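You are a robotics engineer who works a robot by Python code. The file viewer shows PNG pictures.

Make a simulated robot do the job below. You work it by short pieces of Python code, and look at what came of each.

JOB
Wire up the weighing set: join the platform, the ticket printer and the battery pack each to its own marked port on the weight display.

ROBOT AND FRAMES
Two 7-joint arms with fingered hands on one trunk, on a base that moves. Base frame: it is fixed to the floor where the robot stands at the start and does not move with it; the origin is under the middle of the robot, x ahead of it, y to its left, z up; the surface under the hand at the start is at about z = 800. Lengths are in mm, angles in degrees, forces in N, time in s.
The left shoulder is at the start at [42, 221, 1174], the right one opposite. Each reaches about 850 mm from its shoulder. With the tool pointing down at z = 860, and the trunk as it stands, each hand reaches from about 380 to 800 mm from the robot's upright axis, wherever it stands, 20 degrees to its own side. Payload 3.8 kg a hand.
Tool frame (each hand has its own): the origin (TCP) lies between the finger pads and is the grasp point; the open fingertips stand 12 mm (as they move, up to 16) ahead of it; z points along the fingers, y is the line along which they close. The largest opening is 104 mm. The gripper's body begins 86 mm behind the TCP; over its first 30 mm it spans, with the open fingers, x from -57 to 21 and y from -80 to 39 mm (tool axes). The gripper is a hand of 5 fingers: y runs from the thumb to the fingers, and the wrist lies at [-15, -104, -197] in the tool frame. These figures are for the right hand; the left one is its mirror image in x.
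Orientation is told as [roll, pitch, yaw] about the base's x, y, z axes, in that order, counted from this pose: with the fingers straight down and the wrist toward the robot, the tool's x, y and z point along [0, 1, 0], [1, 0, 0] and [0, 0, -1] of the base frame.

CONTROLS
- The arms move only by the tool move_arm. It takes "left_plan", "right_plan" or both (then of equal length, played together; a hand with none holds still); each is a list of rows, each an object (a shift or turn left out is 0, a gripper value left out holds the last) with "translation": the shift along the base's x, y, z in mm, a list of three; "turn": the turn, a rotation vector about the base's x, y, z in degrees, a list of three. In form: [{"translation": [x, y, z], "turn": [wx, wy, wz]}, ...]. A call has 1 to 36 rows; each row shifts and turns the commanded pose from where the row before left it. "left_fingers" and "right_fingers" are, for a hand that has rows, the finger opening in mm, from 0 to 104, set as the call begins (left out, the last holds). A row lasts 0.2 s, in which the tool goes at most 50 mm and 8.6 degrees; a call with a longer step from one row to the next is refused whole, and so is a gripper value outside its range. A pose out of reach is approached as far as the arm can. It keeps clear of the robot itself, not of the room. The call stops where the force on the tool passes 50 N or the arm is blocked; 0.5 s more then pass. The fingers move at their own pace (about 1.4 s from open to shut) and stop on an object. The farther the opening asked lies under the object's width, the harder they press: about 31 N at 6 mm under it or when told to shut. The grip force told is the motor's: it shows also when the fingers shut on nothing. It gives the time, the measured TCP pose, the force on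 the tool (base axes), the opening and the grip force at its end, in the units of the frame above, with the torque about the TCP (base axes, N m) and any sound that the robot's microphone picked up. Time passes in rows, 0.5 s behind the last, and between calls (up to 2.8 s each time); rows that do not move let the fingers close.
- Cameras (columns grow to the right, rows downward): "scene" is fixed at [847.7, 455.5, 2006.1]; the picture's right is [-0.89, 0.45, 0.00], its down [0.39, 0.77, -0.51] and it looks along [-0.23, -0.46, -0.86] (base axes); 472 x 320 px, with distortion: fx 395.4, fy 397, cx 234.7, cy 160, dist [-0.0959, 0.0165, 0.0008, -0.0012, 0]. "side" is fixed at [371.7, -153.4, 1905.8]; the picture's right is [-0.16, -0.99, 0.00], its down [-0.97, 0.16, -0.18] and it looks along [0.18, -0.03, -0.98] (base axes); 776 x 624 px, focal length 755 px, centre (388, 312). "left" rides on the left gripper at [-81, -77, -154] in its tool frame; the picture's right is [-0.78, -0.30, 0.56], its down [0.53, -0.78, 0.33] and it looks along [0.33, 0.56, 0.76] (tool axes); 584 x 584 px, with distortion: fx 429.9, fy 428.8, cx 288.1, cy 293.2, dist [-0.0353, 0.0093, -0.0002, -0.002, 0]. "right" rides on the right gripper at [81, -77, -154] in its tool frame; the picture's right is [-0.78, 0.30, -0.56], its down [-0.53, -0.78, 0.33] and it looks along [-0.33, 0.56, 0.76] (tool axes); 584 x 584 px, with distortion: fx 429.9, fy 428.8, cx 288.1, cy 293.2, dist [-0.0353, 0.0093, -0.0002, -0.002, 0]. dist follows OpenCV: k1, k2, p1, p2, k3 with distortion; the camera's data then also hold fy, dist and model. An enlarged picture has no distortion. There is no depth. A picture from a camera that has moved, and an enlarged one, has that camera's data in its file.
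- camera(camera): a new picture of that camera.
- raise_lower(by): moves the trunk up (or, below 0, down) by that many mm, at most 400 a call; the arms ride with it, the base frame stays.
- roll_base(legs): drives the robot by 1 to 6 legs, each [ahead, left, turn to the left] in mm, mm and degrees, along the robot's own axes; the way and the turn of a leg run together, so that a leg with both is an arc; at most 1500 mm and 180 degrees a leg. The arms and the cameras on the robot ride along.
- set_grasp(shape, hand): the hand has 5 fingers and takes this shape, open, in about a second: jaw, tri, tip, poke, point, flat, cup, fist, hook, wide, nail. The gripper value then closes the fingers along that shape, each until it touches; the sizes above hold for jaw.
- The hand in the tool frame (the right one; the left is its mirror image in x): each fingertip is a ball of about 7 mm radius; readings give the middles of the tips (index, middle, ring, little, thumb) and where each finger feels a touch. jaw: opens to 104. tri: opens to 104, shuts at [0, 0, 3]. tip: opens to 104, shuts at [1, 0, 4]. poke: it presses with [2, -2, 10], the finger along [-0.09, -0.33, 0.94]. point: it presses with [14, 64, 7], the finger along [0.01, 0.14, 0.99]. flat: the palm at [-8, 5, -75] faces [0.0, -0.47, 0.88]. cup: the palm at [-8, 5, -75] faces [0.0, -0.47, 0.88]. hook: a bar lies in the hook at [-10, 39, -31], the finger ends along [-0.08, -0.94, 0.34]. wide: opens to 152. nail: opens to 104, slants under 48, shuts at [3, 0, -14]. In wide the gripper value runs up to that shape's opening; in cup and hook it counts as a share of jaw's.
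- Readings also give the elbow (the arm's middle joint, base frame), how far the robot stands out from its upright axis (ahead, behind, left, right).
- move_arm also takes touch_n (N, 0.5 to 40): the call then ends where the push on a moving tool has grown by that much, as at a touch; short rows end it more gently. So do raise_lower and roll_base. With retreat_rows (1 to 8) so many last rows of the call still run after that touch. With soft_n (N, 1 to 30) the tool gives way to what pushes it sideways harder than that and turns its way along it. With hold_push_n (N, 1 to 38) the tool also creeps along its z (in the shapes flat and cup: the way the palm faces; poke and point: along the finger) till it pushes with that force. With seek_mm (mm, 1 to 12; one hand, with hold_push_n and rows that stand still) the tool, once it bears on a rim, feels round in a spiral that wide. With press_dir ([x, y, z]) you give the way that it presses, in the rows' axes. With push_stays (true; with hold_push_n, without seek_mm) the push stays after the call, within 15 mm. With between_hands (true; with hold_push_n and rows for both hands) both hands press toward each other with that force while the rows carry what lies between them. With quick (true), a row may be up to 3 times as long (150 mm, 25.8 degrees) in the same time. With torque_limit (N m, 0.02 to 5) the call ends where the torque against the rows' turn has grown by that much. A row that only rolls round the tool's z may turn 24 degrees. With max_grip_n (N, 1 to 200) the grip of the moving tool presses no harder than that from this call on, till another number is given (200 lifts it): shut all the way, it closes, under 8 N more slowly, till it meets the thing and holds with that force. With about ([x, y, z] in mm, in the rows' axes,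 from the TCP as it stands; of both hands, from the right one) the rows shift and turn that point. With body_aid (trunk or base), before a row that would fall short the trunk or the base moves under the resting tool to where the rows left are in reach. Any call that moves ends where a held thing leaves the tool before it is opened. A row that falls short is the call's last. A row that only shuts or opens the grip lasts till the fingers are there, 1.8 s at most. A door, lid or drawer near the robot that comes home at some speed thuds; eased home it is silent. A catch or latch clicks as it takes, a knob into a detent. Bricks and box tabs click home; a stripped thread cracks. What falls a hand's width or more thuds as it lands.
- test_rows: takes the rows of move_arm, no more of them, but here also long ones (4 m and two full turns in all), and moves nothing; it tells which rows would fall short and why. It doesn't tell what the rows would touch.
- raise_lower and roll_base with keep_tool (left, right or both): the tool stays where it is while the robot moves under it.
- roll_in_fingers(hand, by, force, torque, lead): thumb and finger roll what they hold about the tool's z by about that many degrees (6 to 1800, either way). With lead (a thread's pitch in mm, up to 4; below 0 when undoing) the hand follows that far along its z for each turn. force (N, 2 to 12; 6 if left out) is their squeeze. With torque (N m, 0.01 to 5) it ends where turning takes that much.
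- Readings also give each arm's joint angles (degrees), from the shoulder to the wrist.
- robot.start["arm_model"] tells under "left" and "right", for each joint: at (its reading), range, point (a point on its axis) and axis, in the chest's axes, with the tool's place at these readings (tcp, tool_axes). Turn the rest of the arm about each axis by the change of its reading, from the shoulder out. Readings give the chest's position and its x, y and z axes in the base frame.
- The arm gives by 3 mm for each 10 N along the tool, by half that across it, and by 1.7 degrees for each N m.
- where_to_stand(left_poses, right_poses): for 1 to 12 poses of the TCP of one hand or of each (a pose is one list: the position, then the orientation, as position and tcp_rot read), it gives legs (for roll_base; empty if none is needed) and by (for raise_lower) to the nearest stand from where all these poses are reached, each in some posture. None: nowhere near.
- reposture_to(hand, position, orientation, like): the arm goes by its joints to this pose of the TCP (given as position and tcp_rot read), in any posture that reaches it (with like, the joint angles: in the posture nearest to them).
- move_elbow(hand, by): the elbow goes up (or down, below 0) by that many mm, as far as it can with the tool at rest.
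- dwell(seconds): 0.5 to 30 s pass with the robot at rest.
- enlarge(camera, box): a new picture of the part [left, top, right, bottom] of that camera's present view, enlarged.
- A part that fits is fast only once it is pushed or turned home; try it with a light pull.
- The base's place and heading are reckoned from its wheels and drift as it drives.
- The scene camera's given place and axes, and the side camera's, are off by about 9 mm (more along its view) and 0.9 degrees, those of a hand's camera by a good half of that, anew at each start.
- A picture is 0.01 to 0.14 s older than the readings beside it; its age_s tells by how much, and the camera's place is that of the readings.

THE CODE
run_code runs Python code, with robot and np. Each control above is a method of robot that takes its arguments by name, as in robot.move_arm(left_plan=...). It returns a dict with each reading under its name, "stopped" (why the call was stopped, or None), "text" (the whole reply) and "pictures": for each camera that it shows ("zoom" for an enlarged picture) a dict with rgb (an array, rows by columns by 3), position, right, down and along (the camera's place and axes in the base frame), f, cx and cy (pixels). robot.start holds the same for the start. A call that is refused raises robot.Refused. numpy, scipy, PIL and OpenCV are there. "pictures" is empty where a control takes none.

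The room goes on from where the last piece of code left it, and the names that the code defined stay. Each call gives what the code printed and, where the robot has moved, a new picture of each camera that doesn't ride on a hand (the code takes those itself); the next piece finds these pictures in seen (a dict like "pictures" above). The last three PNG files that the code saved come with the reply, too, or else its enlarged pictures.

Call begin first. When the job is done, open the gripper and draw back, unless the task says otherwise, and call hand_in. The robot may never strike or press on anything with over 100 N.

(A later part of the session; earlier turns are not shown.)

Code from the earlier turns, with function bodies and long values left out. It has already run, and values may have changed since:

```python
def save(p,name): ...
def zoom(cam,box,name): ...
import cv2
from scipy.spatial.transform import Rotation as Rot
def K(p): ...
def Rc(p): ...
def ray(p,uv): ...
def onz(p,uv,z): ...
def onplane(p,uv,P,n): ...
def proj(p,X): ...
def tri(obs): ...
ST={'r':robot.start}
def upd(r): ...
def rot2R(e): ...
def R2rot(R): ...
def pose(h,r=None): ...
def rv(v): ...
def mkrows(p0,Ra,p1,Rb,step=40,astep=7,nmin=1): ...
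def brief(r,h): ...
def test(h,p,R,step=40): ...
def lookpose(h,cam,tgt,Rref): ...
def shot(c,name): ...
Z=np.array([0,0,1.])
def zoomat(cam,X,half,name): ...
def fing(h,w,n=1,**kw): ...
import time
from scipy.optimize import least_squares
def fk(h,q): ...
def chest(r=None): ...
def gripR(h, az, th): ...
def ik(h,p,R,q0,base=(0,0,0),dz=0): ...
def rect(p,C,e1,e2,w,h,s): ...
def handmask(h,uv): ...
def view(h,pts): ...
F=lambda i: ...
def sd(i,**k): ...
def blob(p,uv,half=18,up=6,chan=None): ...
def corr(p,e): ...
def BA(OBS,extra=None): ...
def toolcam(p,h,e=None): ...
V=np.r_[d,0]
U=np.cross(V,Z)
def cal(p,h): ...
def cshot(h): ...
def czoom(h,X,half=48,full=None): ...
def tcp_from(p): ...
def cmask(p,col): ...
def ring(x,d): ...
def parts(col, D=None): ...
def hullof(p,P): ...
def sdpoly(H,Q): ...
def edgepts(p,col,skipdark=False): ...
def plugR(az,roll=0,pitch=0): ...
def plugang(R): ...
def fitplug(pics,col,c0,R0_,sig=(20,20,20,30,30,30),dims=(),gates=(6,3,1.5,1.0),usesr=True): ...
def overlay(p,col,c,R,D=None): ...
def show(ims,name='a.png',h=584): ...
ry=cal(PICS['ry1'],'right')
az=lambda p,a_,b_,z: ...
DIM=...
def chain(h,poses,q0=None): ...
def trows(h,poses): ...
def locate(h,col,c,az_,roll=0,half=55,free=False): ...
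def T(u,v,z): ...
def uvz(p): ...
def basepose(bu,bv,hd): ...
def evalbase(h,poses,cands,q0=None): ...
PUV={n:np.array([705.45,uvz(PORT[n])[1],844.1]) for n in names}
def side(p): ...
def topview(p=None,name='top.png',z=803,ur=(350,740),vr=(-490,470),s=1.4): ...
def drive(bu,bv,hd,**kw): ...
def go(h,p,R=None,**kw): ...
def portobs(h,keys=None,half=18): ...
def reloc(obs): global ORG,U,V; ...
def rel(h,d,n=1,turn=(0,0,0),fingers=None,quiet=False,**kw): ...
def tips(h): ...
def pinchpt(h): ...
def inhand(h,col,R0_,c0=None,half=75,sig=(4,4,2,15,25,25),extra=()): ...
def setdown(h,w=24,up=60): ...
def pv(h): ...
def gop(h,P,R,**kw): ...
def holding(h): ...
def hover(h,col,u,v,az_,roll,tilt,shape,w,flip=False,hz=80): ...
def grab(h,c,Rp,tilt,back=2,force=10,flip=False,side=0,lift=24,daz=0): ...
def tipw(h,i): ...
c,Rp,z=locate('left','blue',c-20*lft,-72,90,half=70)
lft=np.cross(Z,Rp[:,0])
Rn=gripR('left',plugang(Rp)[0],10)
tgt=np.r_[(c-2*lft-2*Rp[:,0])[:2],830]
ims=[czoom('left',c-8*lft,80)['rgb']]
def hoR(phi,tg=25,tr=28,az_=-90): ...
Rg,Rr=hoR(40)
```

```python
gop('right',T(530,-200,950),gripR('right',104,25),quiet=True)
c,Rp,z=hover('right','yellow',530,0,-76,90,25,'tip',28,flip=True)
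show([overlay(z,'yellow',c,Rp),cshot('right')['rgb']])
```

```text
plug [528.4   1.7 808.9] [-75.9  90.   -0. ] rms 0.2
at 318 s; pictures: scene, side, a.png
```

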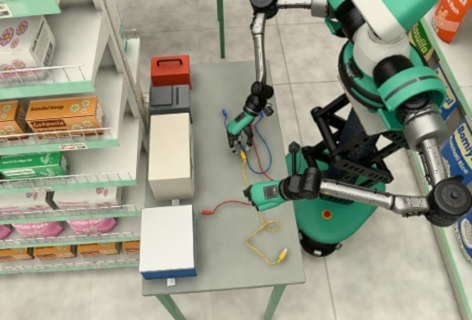

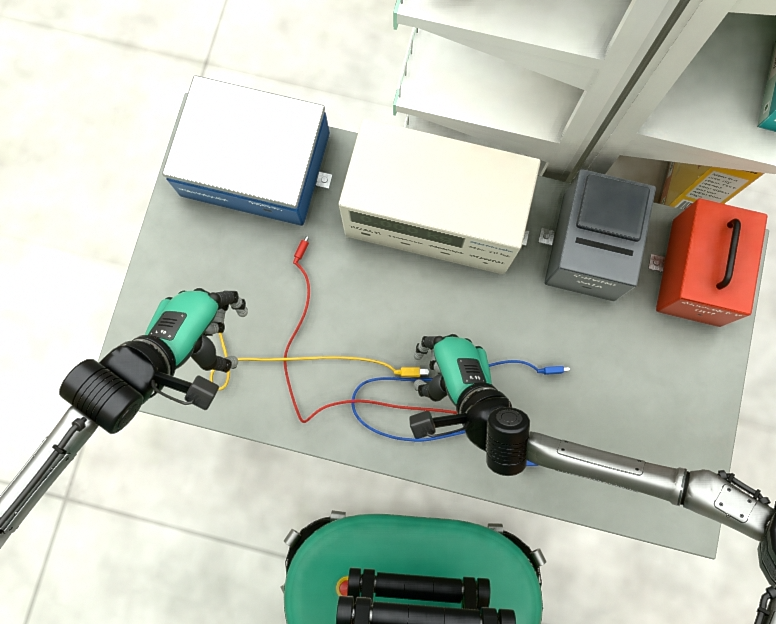

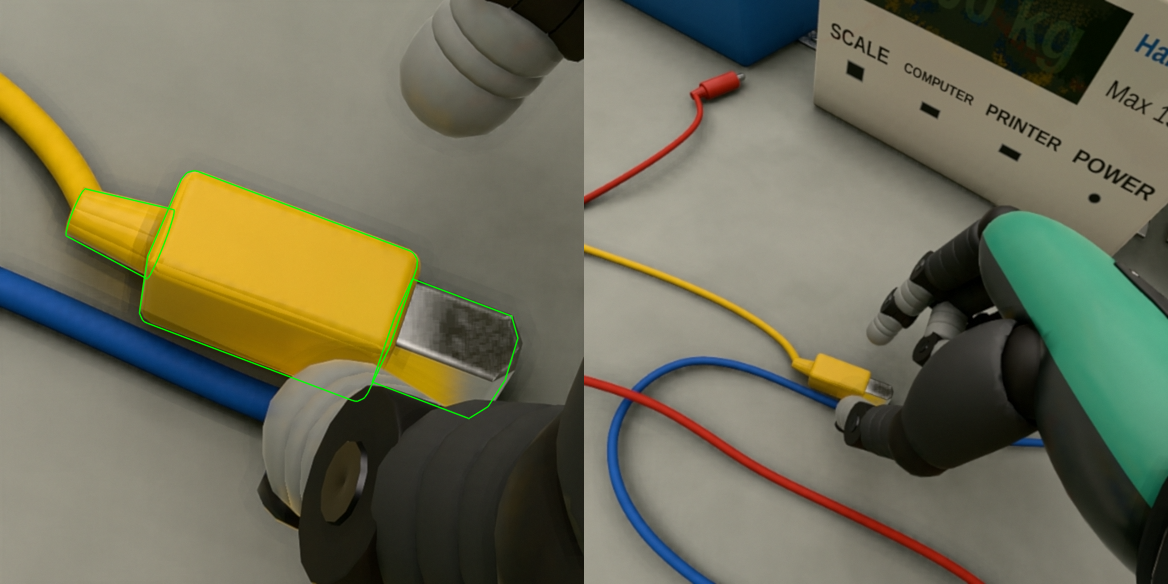

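```python
ok=grab('right',c,Rp,25,back=-6.5,force=18,flip=True)
def occl(p):
    # mask of pixels where a fingertip may hide the plug
    m=np.zeros(p['rgb'].shape[:2],np.uint8)
    for h in('left','right'):
        P,R=pose(h); t=np.array(ST['r'][h+'_fingertips']); nail=ST['r'][h+'_shape']=='nail'
        for i,back,r0 in((4,(0,-20,-8) if nail else (0,-8,-25),9.3),(0,(0,18,-10) if nail else (0,14,-18),8.0)):
            if h==p['hand'] and i==0: continue
            for s in np.linspace(0,1.6,9):
                X=P+R@(t[i]+s*np.array(back)); d=(X-p['position'])@p['along']
                if d>40 and d<(p['tgt']-p['position'])@p['along']+4:
                    uv=proj(p,X)
                    if np.abs(uv).max()<3000: cv2.circle(m,(int(uv[0]),int(uv[1])),int((r0+s)*p['f']/d),1,-1)
    return m>0
def fit2(pics,col,c0,R0_,sigp=2.0,siga=12,starts=((0,0),(15,0),(-15,0),(0,10),(0,-10)),offs=True):
    Qs=[edgepts(p,col) for p in pics]; D=DIM[col]; b,s,t=parts(col); n=len(pics); sigp=np.ones(3)*sigp
    def dist(x,Qs):
        c=c0+R0_@x[:3]; R=R0_@rv(x[3:6]); out=[]
        for j,(p,Q) in enumerate(zip(pics,Qs)):
            cj=c+(x[6+3*(j-1):9+3*(j-1)] if j>0 else 0); sc=((cj-p['position'])@p['along'])/p['f']
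            out.append(np.minimum(sdpoly(hullof(p,cj+b@R.T),Q),sdpoly(hullof(p,cj+s@R.T),Q))*sc if len(Q) else np.zeros(0))
        return out
    def select(x,g):
        c=c0+R0_@x[:3]; R=R0_@rv(x[3:6]); sel=[]
        for p,Q,d in zip(pics,Qs,dist(x,Qs)):
            if not len(Q): sel.append(Q); continue
            sc=((c-p['position'])@p['along'])/p['f']; ok=np.abs(d)<g
            ok&=np.linalg.norm(Q-proj(p,c-R[:,0]*(D['L']/2+D['SL']+1)),axis=1)*sc>5.5
            if R[:,0]@(c-p['position'])<0.1*np.linalg.norm(c-p['position']): ok&=sdpoly(hullof(p,c+t@R.T),Q)*sc>0.8
            sel.append(Q[ok][::2])
        return sel
    def prior(x): return np.r_[x[:3]/sigp,x[3:6]/siga,x[6:]/0.9]
    def run(x,gates):
        for g in gates:
            sel=select(x,g); k=max(0.2,g/4)
            def f(x):
                d=np.concatenate(dist(x,sel)); w=np.sign(d)*np.sqrt(np.log1p((d/k)**2))
                return np.r_[w*0.9,prior(x)]
            x=least_squares(f,x,max_nfev=12).x
        return x
    def score(x):
        d=np.concatenate(dist(x,select(x,1.0))); return np.exp(-(d/0.25)**2).sum()-0.5*(prior(x)**2).sum()
    c_=[run(np.r_[0,0,0,0,a,bb_,np.zeros(3*(n-1))],(4,1.5)) for a,bb_ in starts]
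    x=run(max(c_,key=score),(1.0,0.6)); d=np.concatenate(dist(x,select(x,1.0)))
    return c0+R0_@x[:3],R0_@rv(x[3:6]),(len(d),round(float(np.sqrt(np.mean(d**2))),2),np.round(x,1).tolist()),[np.zeros(3)]+[x[6+3*j:9+3*j] for j in range(n-1)]
def look(hs,col,c0,R0_,half=70,save_='a.png',**kw):
    pics=[]
    for h in hs:
        z=czoom(h,c0,half); z['tgt']=c0; z['occ']=occl(z); pics.append(z)
    c,R,info,off=fit2(pics,col,c0,R0_,**kw); print('seen',uvz(c),plugang(R),info)
    ims=[overlay(z,col,c+o,R) for z,o in zip(pics,off)]
    if save_: show(ims,save_)
    return c,R,pics,ims
def totool(h,c,R):
    P,Rh=pose(h); return Rh.T@(c-P),Rh.T@R
def fromtool(h,g):
    P,Rh=pose(h); return P+Rh@g[0],Rh@g[1]
t0=time.time()
cp,Rp2,pics,ims=look(['right'],'yellow',c+24*Z,Rp); print(time.time()-t0); G=totool('right',cp,Rp2); print(G[0])
```

```text
touch True [None, None, None, None, [-5.0, -24.6, 11.9]]
tips tool [[0.6, 22.0, 2.8], [1.3, -21.8, 3.6]] world [552.9   0.1 810.4] [510.1  -9.5 810.4]
tips tool [[1.7, 9.8, 4.7], [0.2, -12.1, 2.7]] world [539.5  -1.8 810.4] [518.8  -9.2 811.7]
right t 325.8 pos [488.1, -210.8, 836.6] rot [25.0, 0.2, -8.2] F [-0.7, -0.6, -1.0] T [0.01, 0.01, 0.01] w 3.2 g 17.8 J [88.3, 34.2, -108.2, 109.1, -147.1, 45.3, -74.2] stop: None
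   right_touch [[1.7, 5.9, 4.0], None, None, None, [-0.1, -7.2, 2.4]]
tips tool [[1.7, 9.8, 4.7], [-1.4, -12.4, 2.9]] world [540.   -1.3 833. ] [519.4 -10.3 833.4]
holding True
seen [527.8   0.7 832.1] [-71.1  91.6   1.4] (89, 0.12, [0.8, -0.7, 0.8, 1.6, 4.8, 1.3])
6.10499906539917
[ 5.8 -1.5  7.6]
at 326 s; pictures: scene, side, a.png
```

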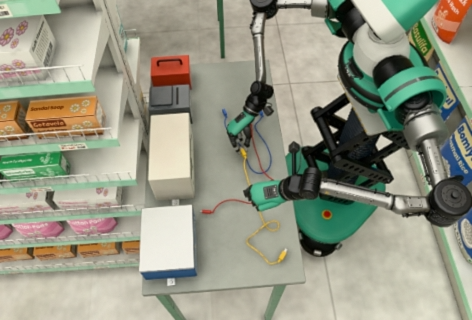

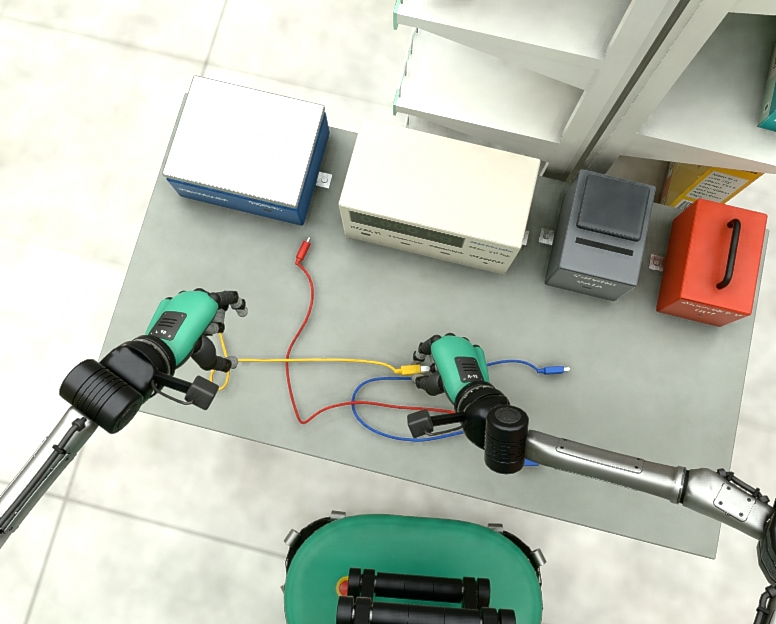

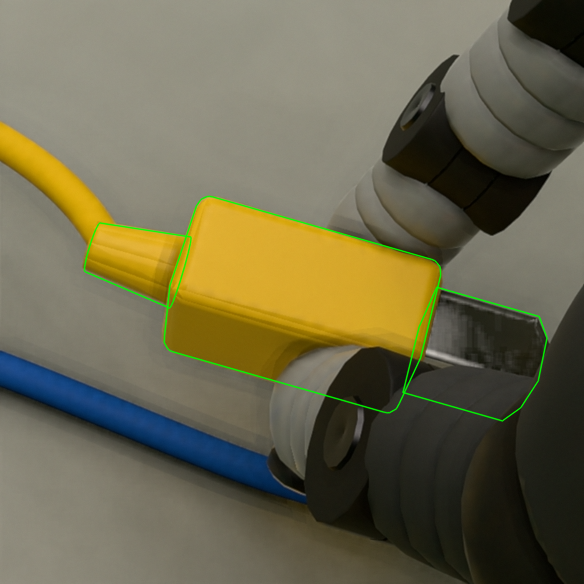

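```python
def placeplug(h,G,c,Rp_,**kw):
    Rh=Rp_@G[1].T; return go(h,c-Rh@G[0],Rh,**kw)
def recvpose(h,c,Rp_,tilt=28,back=7.5,off=0):
    R=Rp_@plugR(0,0).T@gripR(h,0,tilt); return c-back*Rp_[:,0]-R@pv(h)-off*R[:,2],R
Hc=T(545,30,890); HR=plugR(-85,50)
placeplug('right',G,T(535,15,870),plugR(-80,90),step=15,quiet=True)
placeplug('right',G,Hc,HR,step=15,astep=5)
P,R=recvpose('left',Hc,HR,off=110); go('left',P+30*V,R,fing=34)
cp,Rp2,pics,ims=look(['right'],'yellow',*fromtool('right',G),save_=None); G=totool('right',cp,Rp2)
P,R=recvpose('left',cp,Rp2,off=45); go('left',P,R,step=15); upd(robot.dwell(seconds=0.5))
cp,Rp2,pics,ims=look(['left','right'],'yellow',cp,Rp2,starts=((0,0),))
show([cshot('left')['rgb'],cshot('right')['rgb']],'b.png')
```

```text
right t 329.6 pos [515.8, -190.8, 892.6] rot [22.4, 41.6, -23.4] F [-0.2, 1.1, -0.1] T [-0.02, 0.0, -0.01] w 3.2 g 18.2 J [89.7, 19.2, -92.9, 76.4, -86.0, 68.0, -99.8] stop: None
   right_touch [[0.6, 6.0, 4.0], None, None, None, [0.6, -7.8, 3.1]]
left t 332.0 pos [470.9, -72.0, 957.2] rot [-27.7, -49.9, -17.7] F [0.0, -0.2, -0.5] T [-0.01, 0.01, -0.03] w 33.3 g 0.0 J [76.7, 89.3, -112.7, 137.0, -73.3, -39.8, 153.9] stop: None
   right_touch [[0.9, 6.5, 3.8], None, None, None, [-0.5, -7.2, 2.8]]
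seen [545.2  30.1 890.5] [-84.1  50.4   0.1] (88, 0.09, [0.3, 0.3, 0.6, 0.1, 0.6, 0.5])
left t 333.5 pos [493.1, -144.6, 915.6] rot [-27.9, -50.6, -17.1] F [0.0, -0.6, -0.4] T [0.0, 0.03, 0.0] w 33.3 g 0.0 J [75.8, 67.3, -114.9, 126.5, -62.9, -51.5, 145.4] stop: None
   right_touch [[0.9, 5.9, 4.3], None, None, None, [0.0, -7.1, 3.4]]
seen [545.9  30.6 890.1] [-85.   50.4   0.2] (170, 0.3, [-0.4, 0.2, -0.9, -0.0, -0.8, -0.5, -0.7, -0.0, 0.6])
at 334 s; pictures: scene, side, a.png, b.png
```

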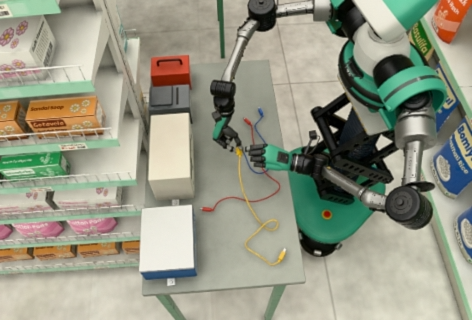

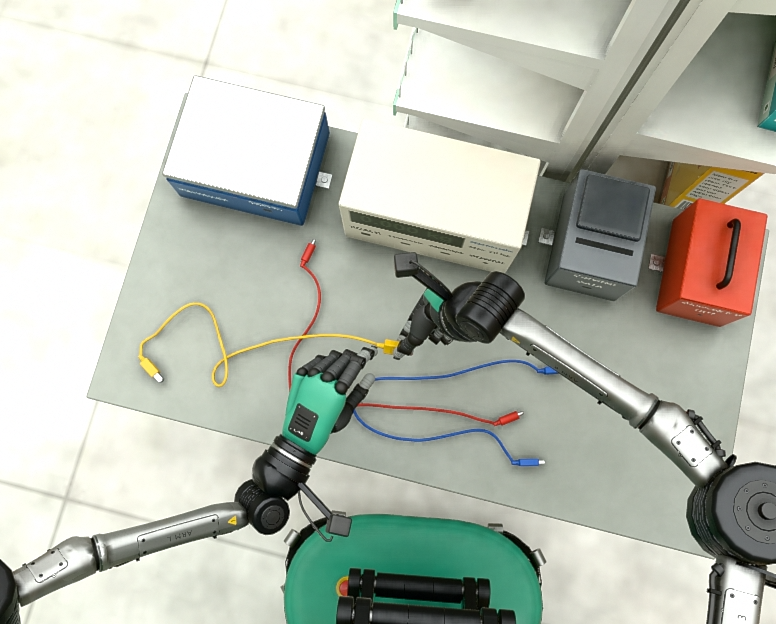

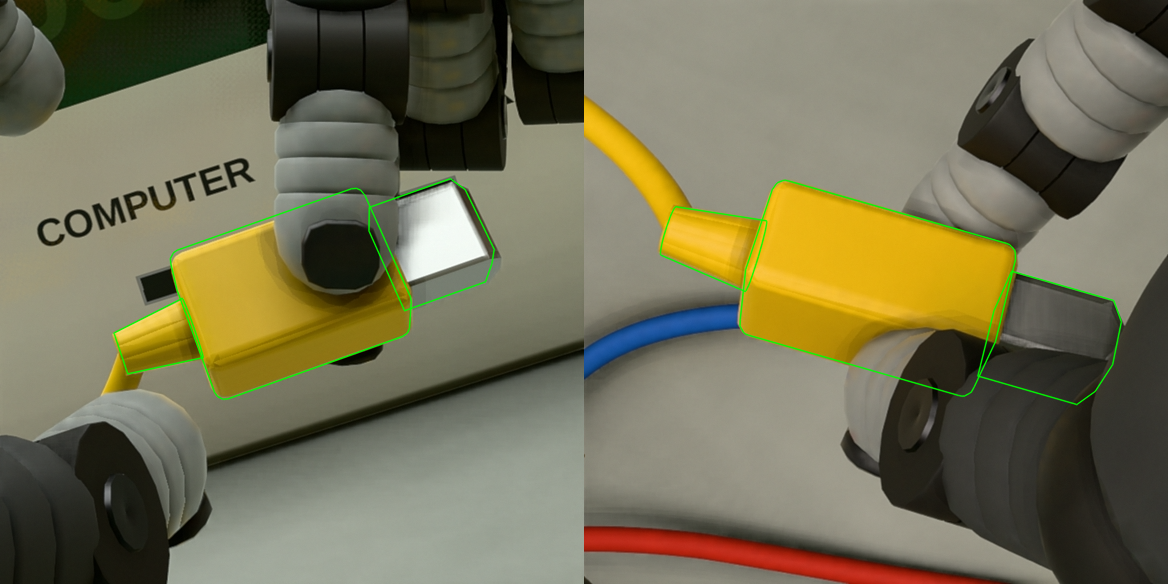

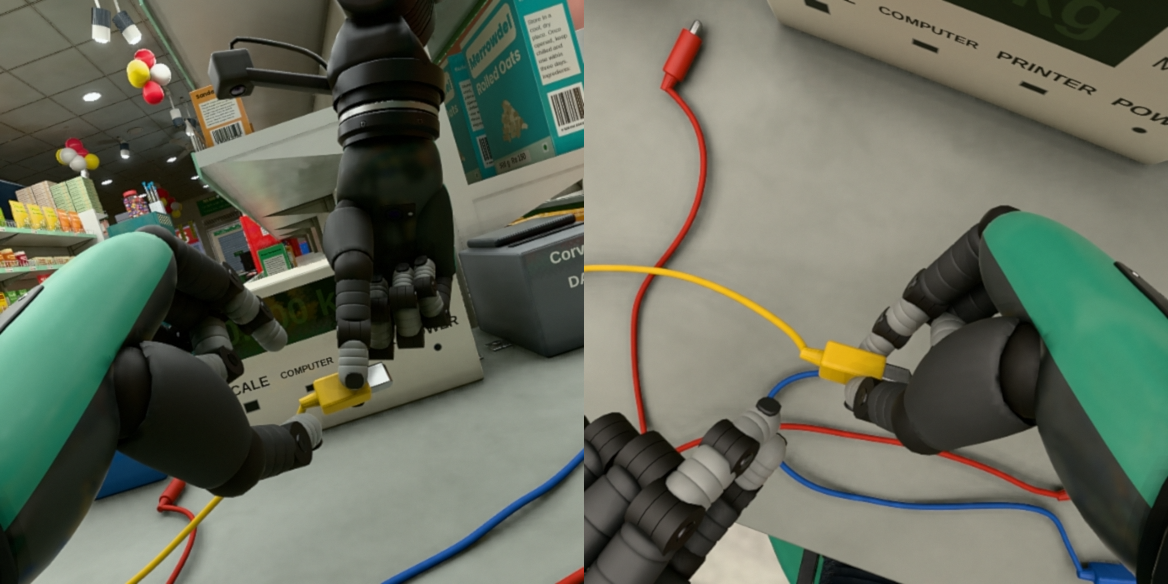

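```python
def drawtips(im,p,h):
    P,R=pose(h)
    for i,r0 in((0,7),(4,8)):
        X=P+R@np.array(ST['r'][h+'_fingertips'][i]); uv=proj(p,X); cv2.circle(im,(int(uv[0]),int(uv[1])),int(r0*p['f']/((X-p['position'])@p['along'])),(255,0,255),1)
def tips_in_plug(h,c,R): 
    o=[R.T@(tipw(h,i)-c) for i in(0,4)]; print(h,'tips in plug frame',o[0],o[1],'mid',(o[0]+o[1])/2); return o
P,R=recvpose('left',cp,Rp2,off=0); go('left',P,R,step=5,touch_n=4); upd(robot.dwell(seconds=0.7))
cp,Rp2,pics,ims=look(['left','right'],'yellow',cp,Rp2,starts=((0,0),),half=85)
for im,p in zip(ims,pics): drawtips(im,p,'left')
show(ims); tips_in_plug('left',cp,Rp2); tips_in_plug('right',cp,Rp2)
```

```text
left t 336.3 pos [517.7, -173.2, 893.4] rot [-28.8, -50.5, -16.9] F [0.5, 0.5, -0.1] T [0.02, -0.03, -0.02] w 33.3 g 0.1 J [75.8, 58.6, -114.8, 117.9, -61.4, -52.6, 148.2] stop: None
   right_touch [[0.2, 6.1, 4.3], None, None, None, [0.1, -7.4, 3.3]]
seen [546.2  30.7 889.9] [-85.9  60.2   0.1] (99, 0.23, [-0.0, 0.1, -0.3, 9.8, -0.7, -0.5, -0.1, -0.2, -0.0])
left tips in plug frame [-7.3 25.2 -4.7] [ -6.4 -23.3   5.4] mid [-6.8  1.   0.4]
right tips in plug frame [  5.9  -1.8 -10.1] [ 6.8  3.3 10.6] mid [6.4 0.7 0.2]
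at 337 s; pictures: scene, side, a.png
```

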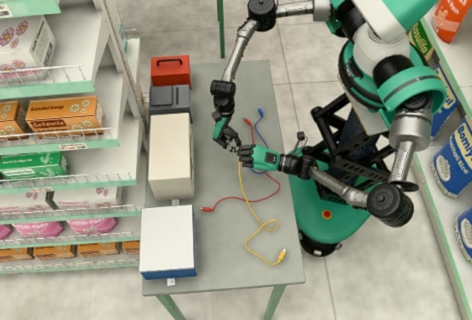

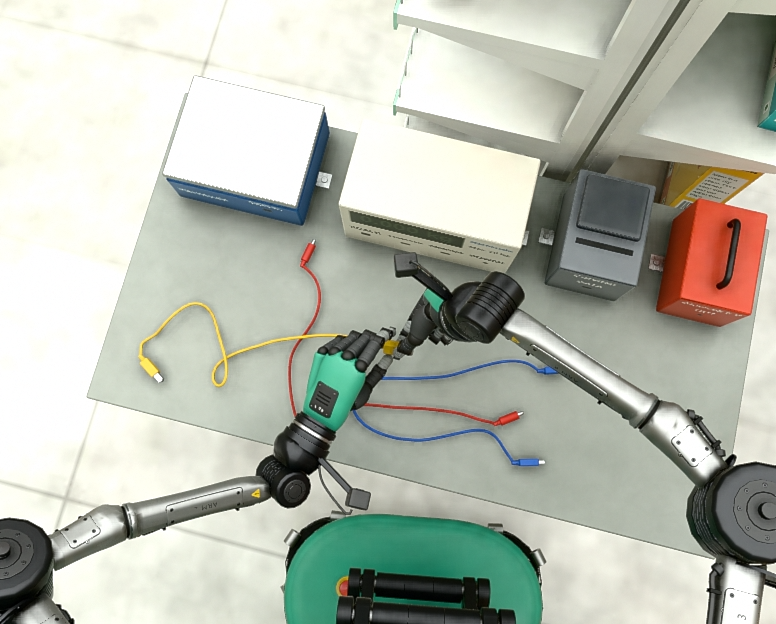

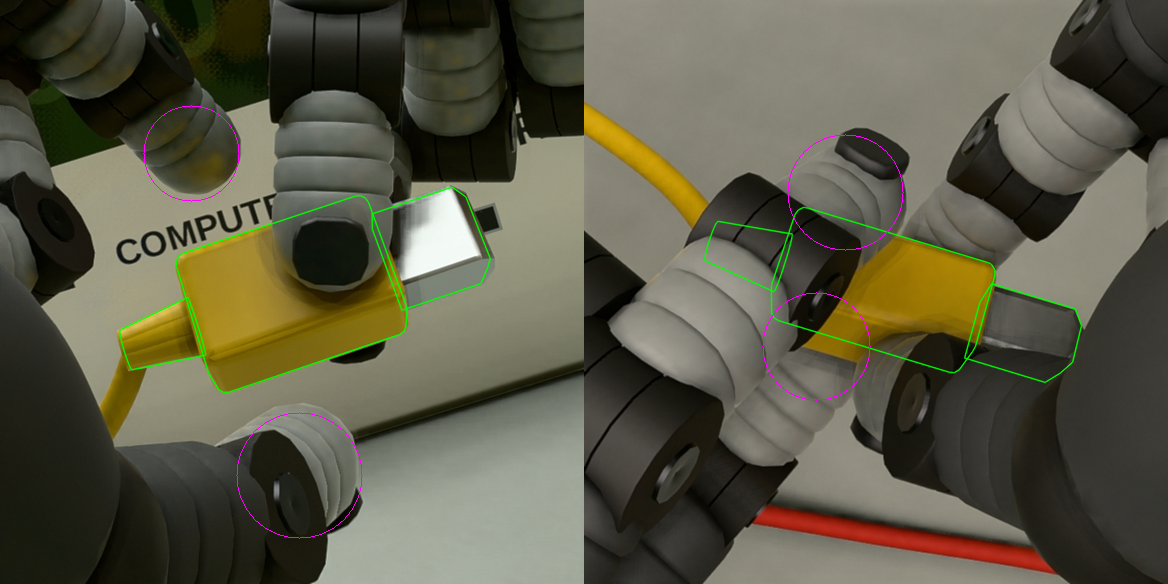

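```python
Rp2=plugR(-85,50.4,0)
r=rel('left',[0,0,0],n=6,fingers=0,max_grip_n=20); tips('left')
assert holding('left')
r=rel('right',[0,0,0],n=3,fingers=30)
P,R=pose('right'); rel('right',-R[:,2]*35,n=4,quiet=True); upd(robot.dwell(seconds=0.5)); brief(ST['r'],'left')
cp,Rp3,pics,ims=look(['left','right'],'yellow',cp,Rp2,half=75); tips_in_plug('left',cp,Rp3); G=totool('left',cp,Rp3); print(G[0])
```

```text
left t 339.7 pos [517.5, -173.0, 893.3] rot [-28.7, -50.5, -16.9] F [-0.2, 0.2, 0.7] T [0.0, -0.01, 0.0] w 8.4 g 20.4 J [75.8, 58.6, -114.8, 117.9, -61.4, -52.6, 148.1] stop: None
   left_touch [[-1.4, 6.4, 4.1], None, None, None, [-0.3, -11.3, 3.1]]
   right_touch [[1.6, 5.9, 3.4], None, None, None, [0.2, -6.2, 3.1]]
tips tool [[-1.4, 10.1, 4.1], [0.2, -15.5, 3.0]] world [553.   36.7 899.2] [536.5  37.  879.6]
right t 341.7 pos [516.0, -190.9, 892.6] rot [22.4, 41.4, -23.5] F [-1.0, -0.1, -0.4] T [0.0, -0.04, -0.03] w 31.9 g 0.0 J [90.1, 19.1, -93.7, 76.3, -85.4, 67.4, -99.9] stop: None
   left_touch [[-1.2, 6.1, 3.6], None, None, None, [-0.2, -10.9, 3.3]]
left t 343.4 pos [517.5, -173.0, 893.2] rot [-28.7, -50.5, -16.9] F [0.0, 0.5, -0.2] T [-0.01, -0.01, -0.01] w 8.5 g 20.0 J [75.8, 58.6, -114.8, 117.9, -61.4, -52.6, 148.1] stop: None
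   left_touch [[-1.1, 5.9, 4.0], None, None, None, [-0.4, -10.9, 3.0]]
seen [545.7  30.8 889.8] [-84.8  50.2   0.8] (113, 0.41, [-0.2, -0.4, 0.2, -0.2, -0.4, 0.7, -0.6, 0.8, 0.6])
left tips in plug frame [-5.1 12.2  0.1] [ -7.1 -13.4   0.2] mid [-6.1 -0.6  0.1]
[-5.9 -2.1  6.5]
at 343 s; pictures: scene, side, a.png
```

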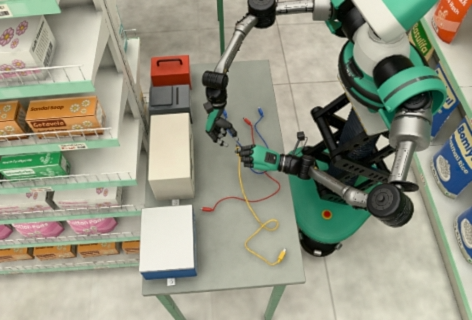

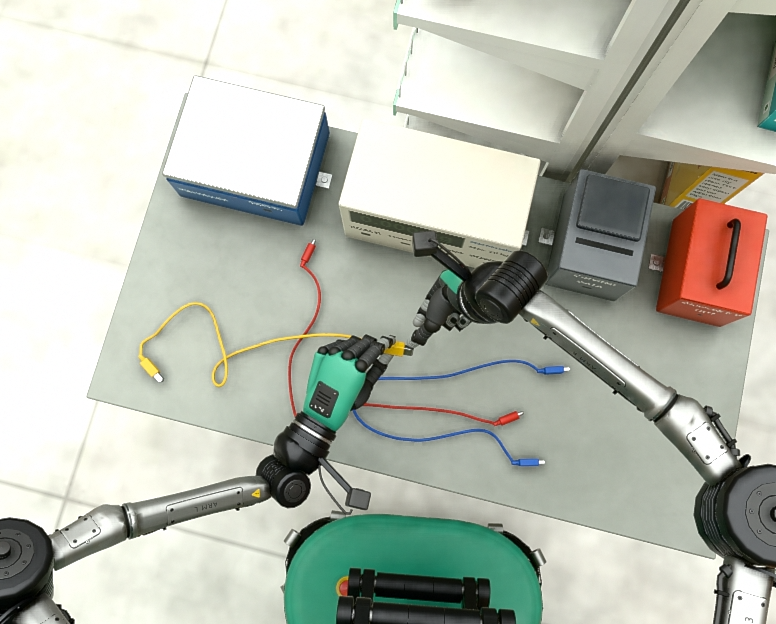

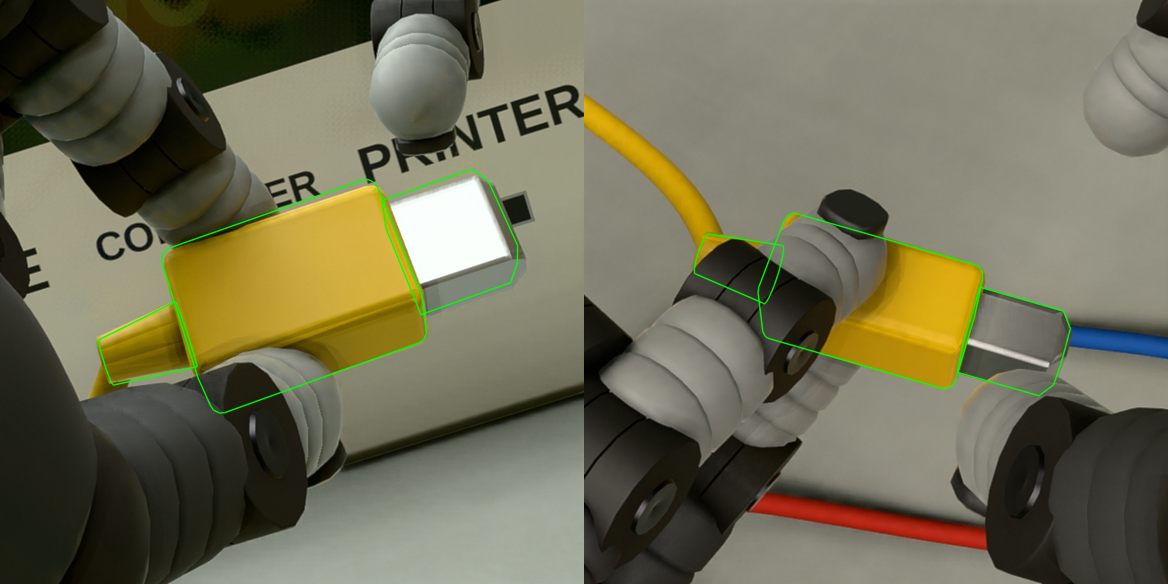

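```python
P,R=pose('right'); go('right',P-120*V+20*Z-20*U,quiet=True)
gop('right',T(520,-200,960),gripR('right',80,10),quiet=True)
def pp(G,c,Rp_): Rh=Rp_@G[1].T; return c-Rh@G[0],Rh
way=[(T(545,60,890),plugR(-80,0)),(T(570,160,890),plugR(-40,0)),(T(620,250,870),plugR(0,0)),(T(660,264,844),plugR(0,0)),(T(692,264,844),plugR(0,0))]
for k in range(1,6): trows('left',[pp(G,*w) for w in way[:k]])
chain('left',[pp(G,*w) for w in way])
```

```text
every row is in reach
left fingertips at the last pose, as now bent (base frame): [[540.0, -151.0, 890.0], [536.0, -112.0, 942.0], [537.0, -93.0, 940.0], [540.0, -80.0, 939.0], [515.0, -144.0, 891.0]]
every row is in reach
left fingertips at the last pose, as now bent (base frame): [[597.0, -60.0, 890.0], [569.0, -33.0, 942.0], [558.0, -18.0, 940.0], [552.0, -6.0, 939.0], [573.0, -71.0, 891.0]]
every row is in reach
left fingertips at the last pose, as now bent (base frame): [[669.0, 6.0, 870.0], [629.0, 9.0, 922.0], [611.0, 14.0, 920.0], [600.0, 19.0, 919.0], [657.0, -17.0, 871.0]]
every row is in reach
left fingertips at the last pose, as now bent (base frame): [[711.0, 4.0, 844.0], [672.0, 7.0, 896.0], [654.0, 11.0, 894.0], [642.0, 16.0, 893.0], [700.0, -20.0, 845.0]]
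every row is in reach
left fingertips at the last pose, as now bent (base frame): [[741.0, -8.0, 844.0], [701.0, -5.0, 896.0], [683.0, -1.0, 894.0], [671.0, 4.0, 893.0], [729.0, -32.0, 845.0]]
left [545.6  68.5 893. ] [ 68.2  15.7 -74.8  88.3  42.4 -54.2  69.7] err 0.0 margin 39
left [565.  166.9 893. ] [ 61.7  14.8 -67.7  90.4  16.4 -77.9 102.7] err 0.0 margin 37
left [611.7 252.1 873. ] [ 67.8  -1.3 -67.   57.9   8.3 -90.3 127.7] err 0.0 margin 22
left [651.7 266.1 847. ] [ 74.8 -12.4 -73.9  29.5  15.9 -74.4 127.6] err 0.0 margin 11
left [683.7 266.1 847. ] [ 78.5 -20.8 -78.6  11.1  22.3 -61.7 125.5] err 16.0 margin 2
at 347 s; pictures: scene, side
```

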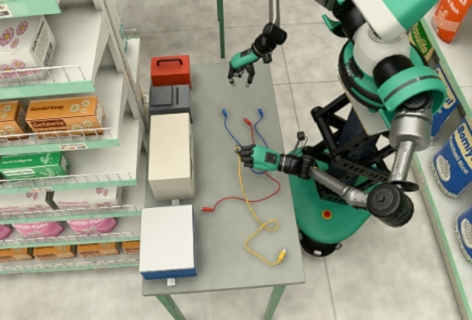

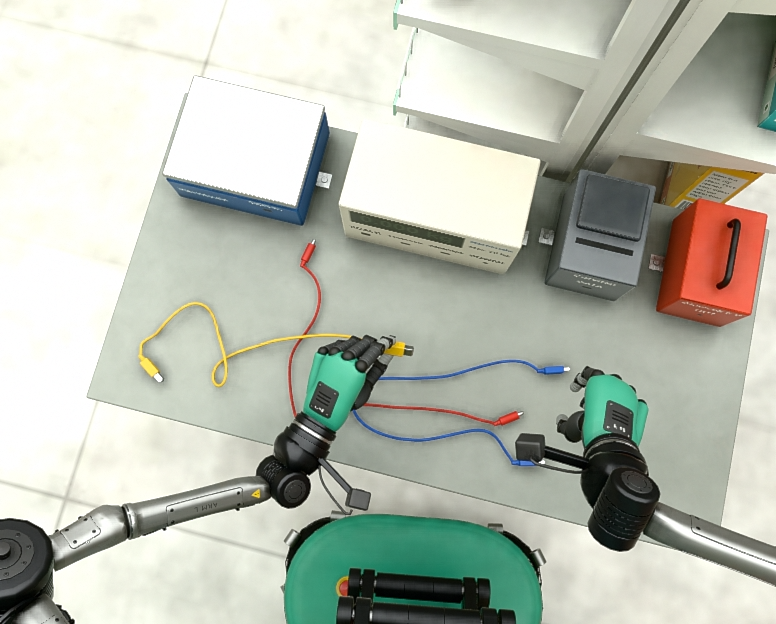

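```python
way=[(T(545,60,890),plugR(-80,0)),(T(575,160,890),plugR(-40,0)),(T(620,250,870),plugR(0,0)),(T(654,264,844),plugR(0,0))]
for w in way:
    r=placeplug('left',G,*w,step=15,astep=5,quiet=True)
    if r['stopped']: break
brief(r,'left'); upd(robot.dwell(seconds=0.7))
cp,Rp3,pics,ims=look(['left'],'yellow',*fromtool('left',G),half=75); tips_in_plug('left',cp,Rp3)
show([ims[0],cshot('left')['rgb']])
```

```text
left t 354.9 pos [696.1, -4.3, 846.5] rot [-27.8, -0.1, 66.8] F [-0.3, 0.6, -1.2] T [0.0, 0.0, 0.01] w 8.4 g 20.0 J [94.3, 40.5, -113.1, 84.7, 43.2, -74.7, 150.7] stop: None
   left_touch [[-1.0, 5.7, 3.5], None, None, None, [0.1, -10.9, 2.7]]
seen [651.4 261.5 844.1] [-1.5  9.9  1.8] (69, 0.14, [-0.4, 0.0, 0.0, 10.1, -1.7, -1.2])
left tips in plug frame [-5.3 11.8 -1.6] [ -5.  -13.7   3.2] mid [-5.2 -1.   0.8]
at 356 s; pictures: scene, side, a.png
```

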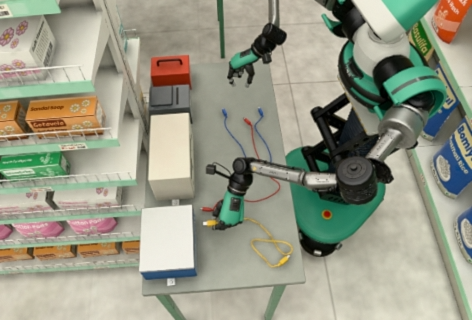

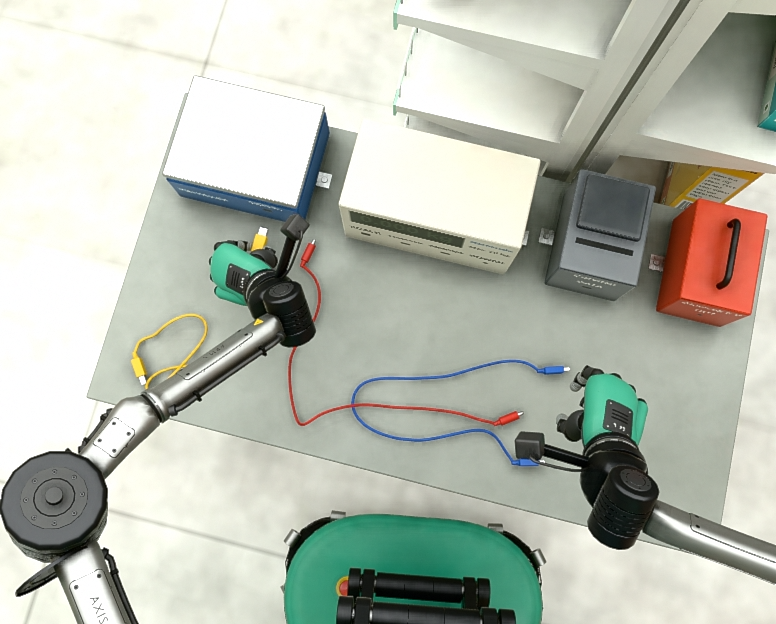

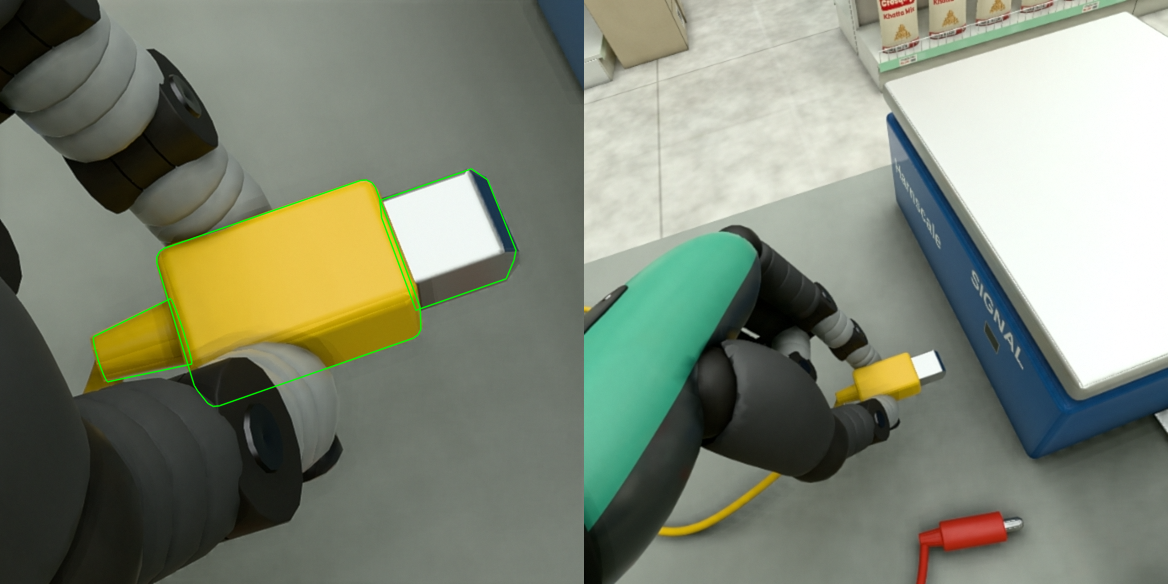

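```python
def wire(im,p,col,c,R,clr=(255,0,0)):
    D=DIM[col]; x0=D['L']/2; x1=x0+D['TL']-1.5; x2=x0+D['TL']; w=D['TW']/2; h=D['TH']/2
    def ln(a,b): uv=proj(p,c+np.array([a,b],float)@R.T); cv2.line(im,tuple(np.round(uv[0]*8).astype(int)),tuple(np.round(uv[1]*8).astype(int)),clr,1,cv2.LINE_AA,3)
    for sy in(-1,1):
        for sz in(-1,1):
            if sz<0 and sy>0 and p['hand']=='left' or sz<0 and sy<0 and p['hand']=='right': continue
            ln((x0,sy*w,sz*h),(x1,sy*w,sz*h)); ln((x1,sy*w,sz*h),(x2,sy*(w-1.5),sz*(h-1.5)))
    ln((x1,-w,h),(x1,w,h)); ln((x2,-w+1.5,h-1.5),(x2,w-1.5,h-1.5)); ln((x0,-w,h),(x0,w,h))
    return im
c0,R0p=fromtool('left',G)
z=czoom('left',cp+12*U,42); z['tgt']=cp
f0=fit2(pics,'yellow',c0,R0p,siga=np.array([0.1,12,12]),starts=((0,0),)); print(uvz(f0[0]),plugang(f0[1]),f0[2])
show([z['rgb'],wire(z['rgb'].copy(),z,'yellow',cp,Rp3),wire(overlay(z,'yellow',f0[0],f0[1]),z,'yellow',f0[0],f0[1])])
s_=side(robot.camera(camera='side')['pictures']['side']); uv=proj(s_,cp+15*U)
z2=side(robot.enlarge(camera='side',box=[int(uv[0]-30),int(uv[1]-24),int(uv[0]+30),int(uv[1]+24)])['pictures']['zoom']); show([z2['rgb'],overlay(z2,'yellow',f0[0],f0[1])],'b.png')
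```

```text
[651.4 261.9 842.6] [ 0.9 -0.2 -4.9] (89, 0.26, [-0.4, 0.4, -1.4, 0.0, 5.0, 1.0])
at 356 s; pictures: a.png, b.png
```

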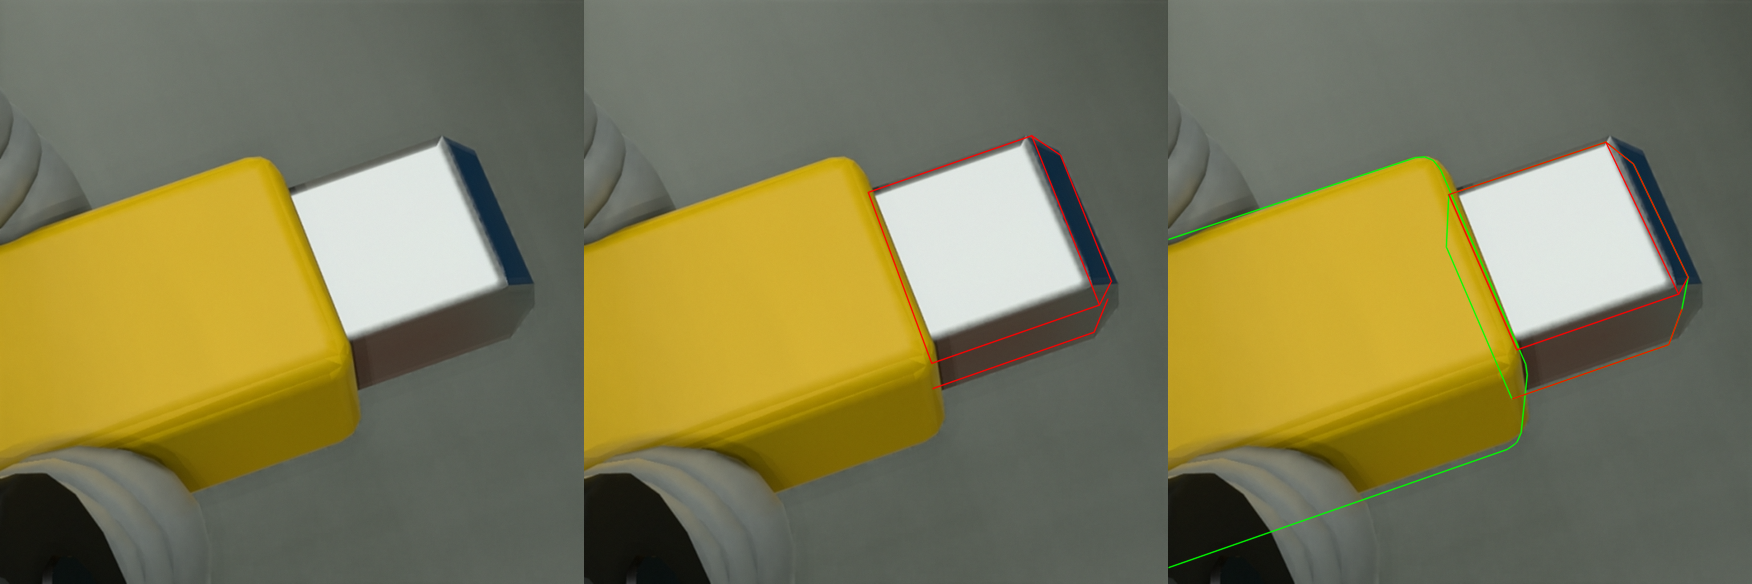

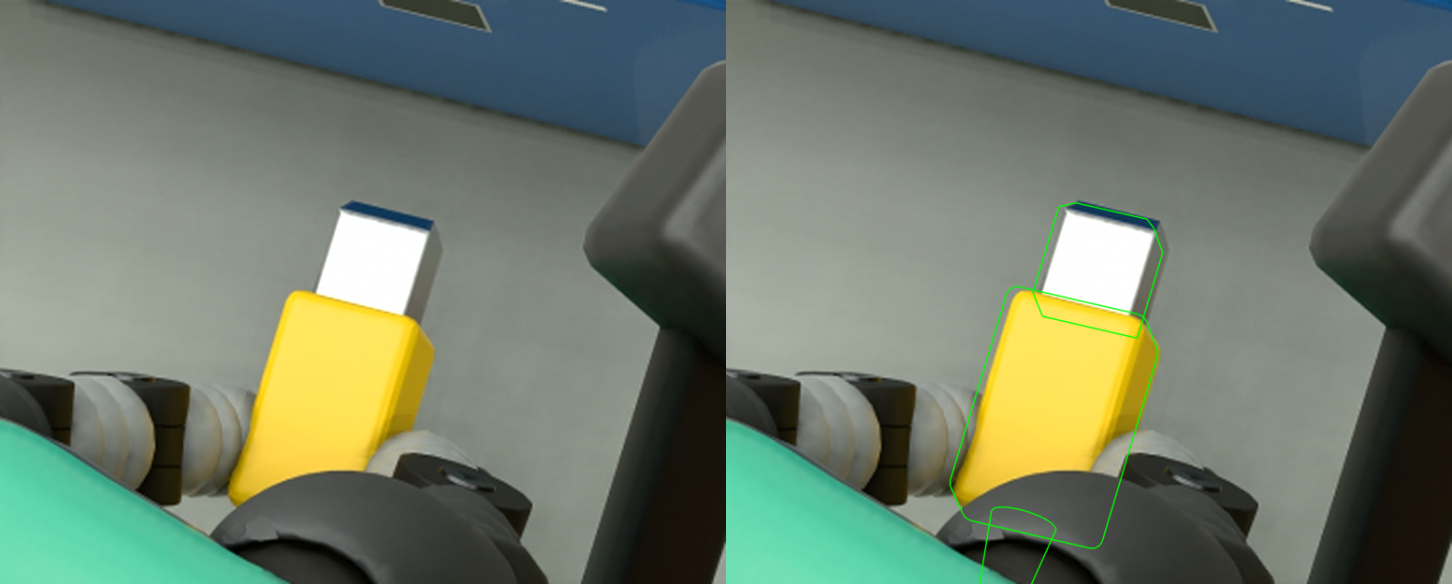

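```python
for it in range(2):
    f=fitplug(pics,'yellow',cp,plugR(-1.5,0,1.8),sig=(3,3,.01,.01,5,5),dims=('L','W'),gates=(1.2,0.8)); DIM['yellow']['W']=f[2]['W']; print(f[2]['L'],f[2]['W'],plugang(f[1]),f[3])
    g=fitplug([ry],'yellow',onz(ry,(213,245),800+DIM['yellow']['W']/2),plugR(-76.2,90),sig=(9,9,.01,.01,.01,15),dims=('L','H')); DIM['yellow']['H']=g[2]['H']; print(g[2]['L'],g[2]['H'],g[3])
DIM['yellow'].update(TW=11.5,TH=7.7,TL=13.3)
def tipof(col,c,R): return c+R[:,0]*(DIM[col]['L']/2+DIM[col]['TL'])
def portseen(h,k,half=40):
    X=T(*PUV[k]); z=czoom(h,X,half); uv,im=blob(z,proj(z,X),half=int(11*z['f']/np.linalg.norm(X-z['position'])),up=1); Xs=onz(z,uv,844.1); print('port',k,'seen at',uvz(Xs)); return Xs,im
cp,Rp3,pics,ims=look(['left'],'yellow',*fromtool('left',G),half=60,sigp=np.array([1.5,1.5,0.4]),siga=np.array([2,10,10]),starts=((0,0),)); G=totool('left',cp,Rp3)
Xs,im=portseen('left','SIGNAL'); print('tip',uvz(tipof('yellow',cp,Rp3)))
show([wire(ims[0],pics[0],'yellow',cp,Rp3),im])
```

```text
27.349308346237418 16.823044173680135 [-1.4 -0.1  1.6] 0.14008558635681884
27.386356973139282 12.646332192202188 0.10050281362281134
27.34100411970193 16.718401050786326 [-1.4 -0.1  1.7] 0.1392661935263397
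27.38221642813691 12.681543813779703 0.10311061825708481
seen [651.4 261.5 844.1] [-1.7  0.6  2.3] (86, 0.16, [-0.4, 0.0, 0.1, 0.8, -2.1, -1.6])
port SIGNAL seen at [705.2 264.4 844.1]
tip [678.3 260.7 845.2]
at 356 s; pictures: a.png
```

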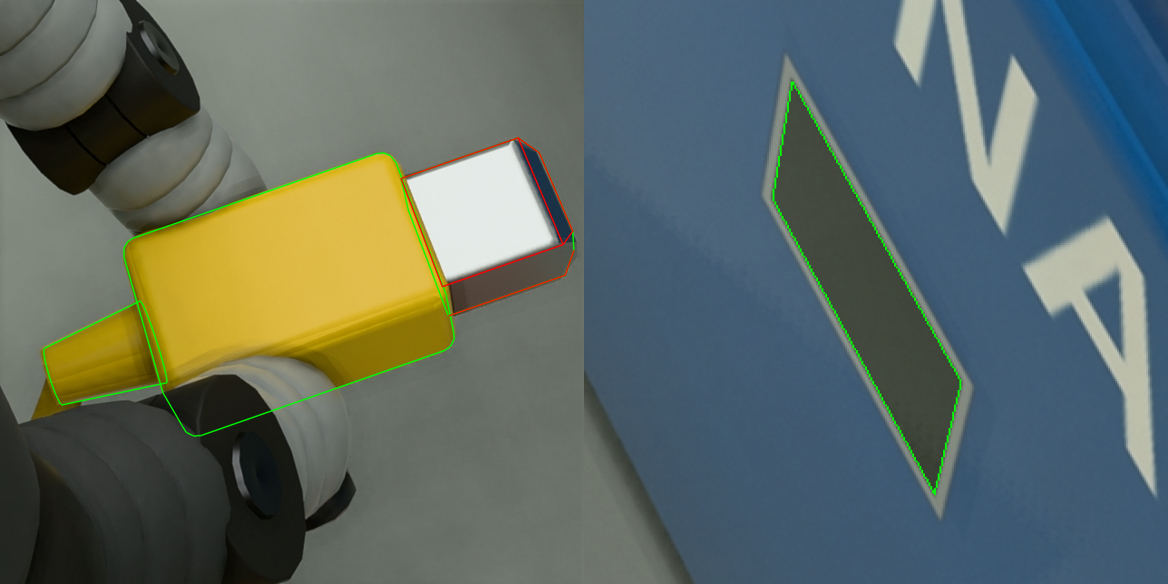

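```python
def align(h,col,c,R,Xs,gap,n=5,rot=True,**kw):
    tp=tipof(col,c,R); Rt=plugR(0,0)
    if col=='red':
        ax=np.cross(R[:,0],U); w=ax/(np.linalg.norm(ax)+1e-9)*np.degrees(np.arcsin(np.linalg.norm(ax)))
    else: w=Rot.from_matrix(Rt@R.T).as_rotvec(degrees=True)
    if not rot: w=w*0
    d=Xs-gap*U-tp; print('align shift',np.array([d@U,d@V,d[2]]),'turn',np.array([w@U,w@V,w[2]]))
    n=max(n,int(np.linalg.norm(w)/3)+1,int(np.linalg.norm(d)/8)+1)
    r=rel(h,d,n=n,turn=w,about=(tp-pose(h)[0]).tolist(),quiet=True,**kw); upd(robot.dwell(seconds=0.7)); return r
def check(h,col,k,sa=(2,8,8),starts=((0,0),),other=()):
    global G
    c,R,pics,ims=look([h,*other],col,*fromtool(h,G),half=60,sigp=np.array([1.5,1.5,0.4]),siga=np.array(sa),starts=starts,save_=None); G=totool(h,c,R)
    Xs,im=portseen(h,k); d=tipof(col,c,R)-Xs; print('tip - port',np.array([d@U,d@V,d[2]]))
    show([wire(ims[0],pics[0],col,c,R) if col!='red' else ims[0],*ims[1:],im]); return c,R,Xs
align('left','yellow',cp,Rp3,Xs,5)
cp,Rp3,Xs=check('left','yellow','SIGNAL')
```

```text
align shift [21.8  3.7 -1.1] turn [-0.5  2.3  1.7]
seen [673.2 266.4 844.8] [ 0.2  0.2 -0.5] (83, 0.17, [-2.0, 0.5, 0.1, 0.0, 0.4, 0.3])
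port SIGNAL seen at [701.  262.4 844.1]
tip - port [-0.8  4.1  0.4]
at 358 s; pictures: scene, side, a.png
```

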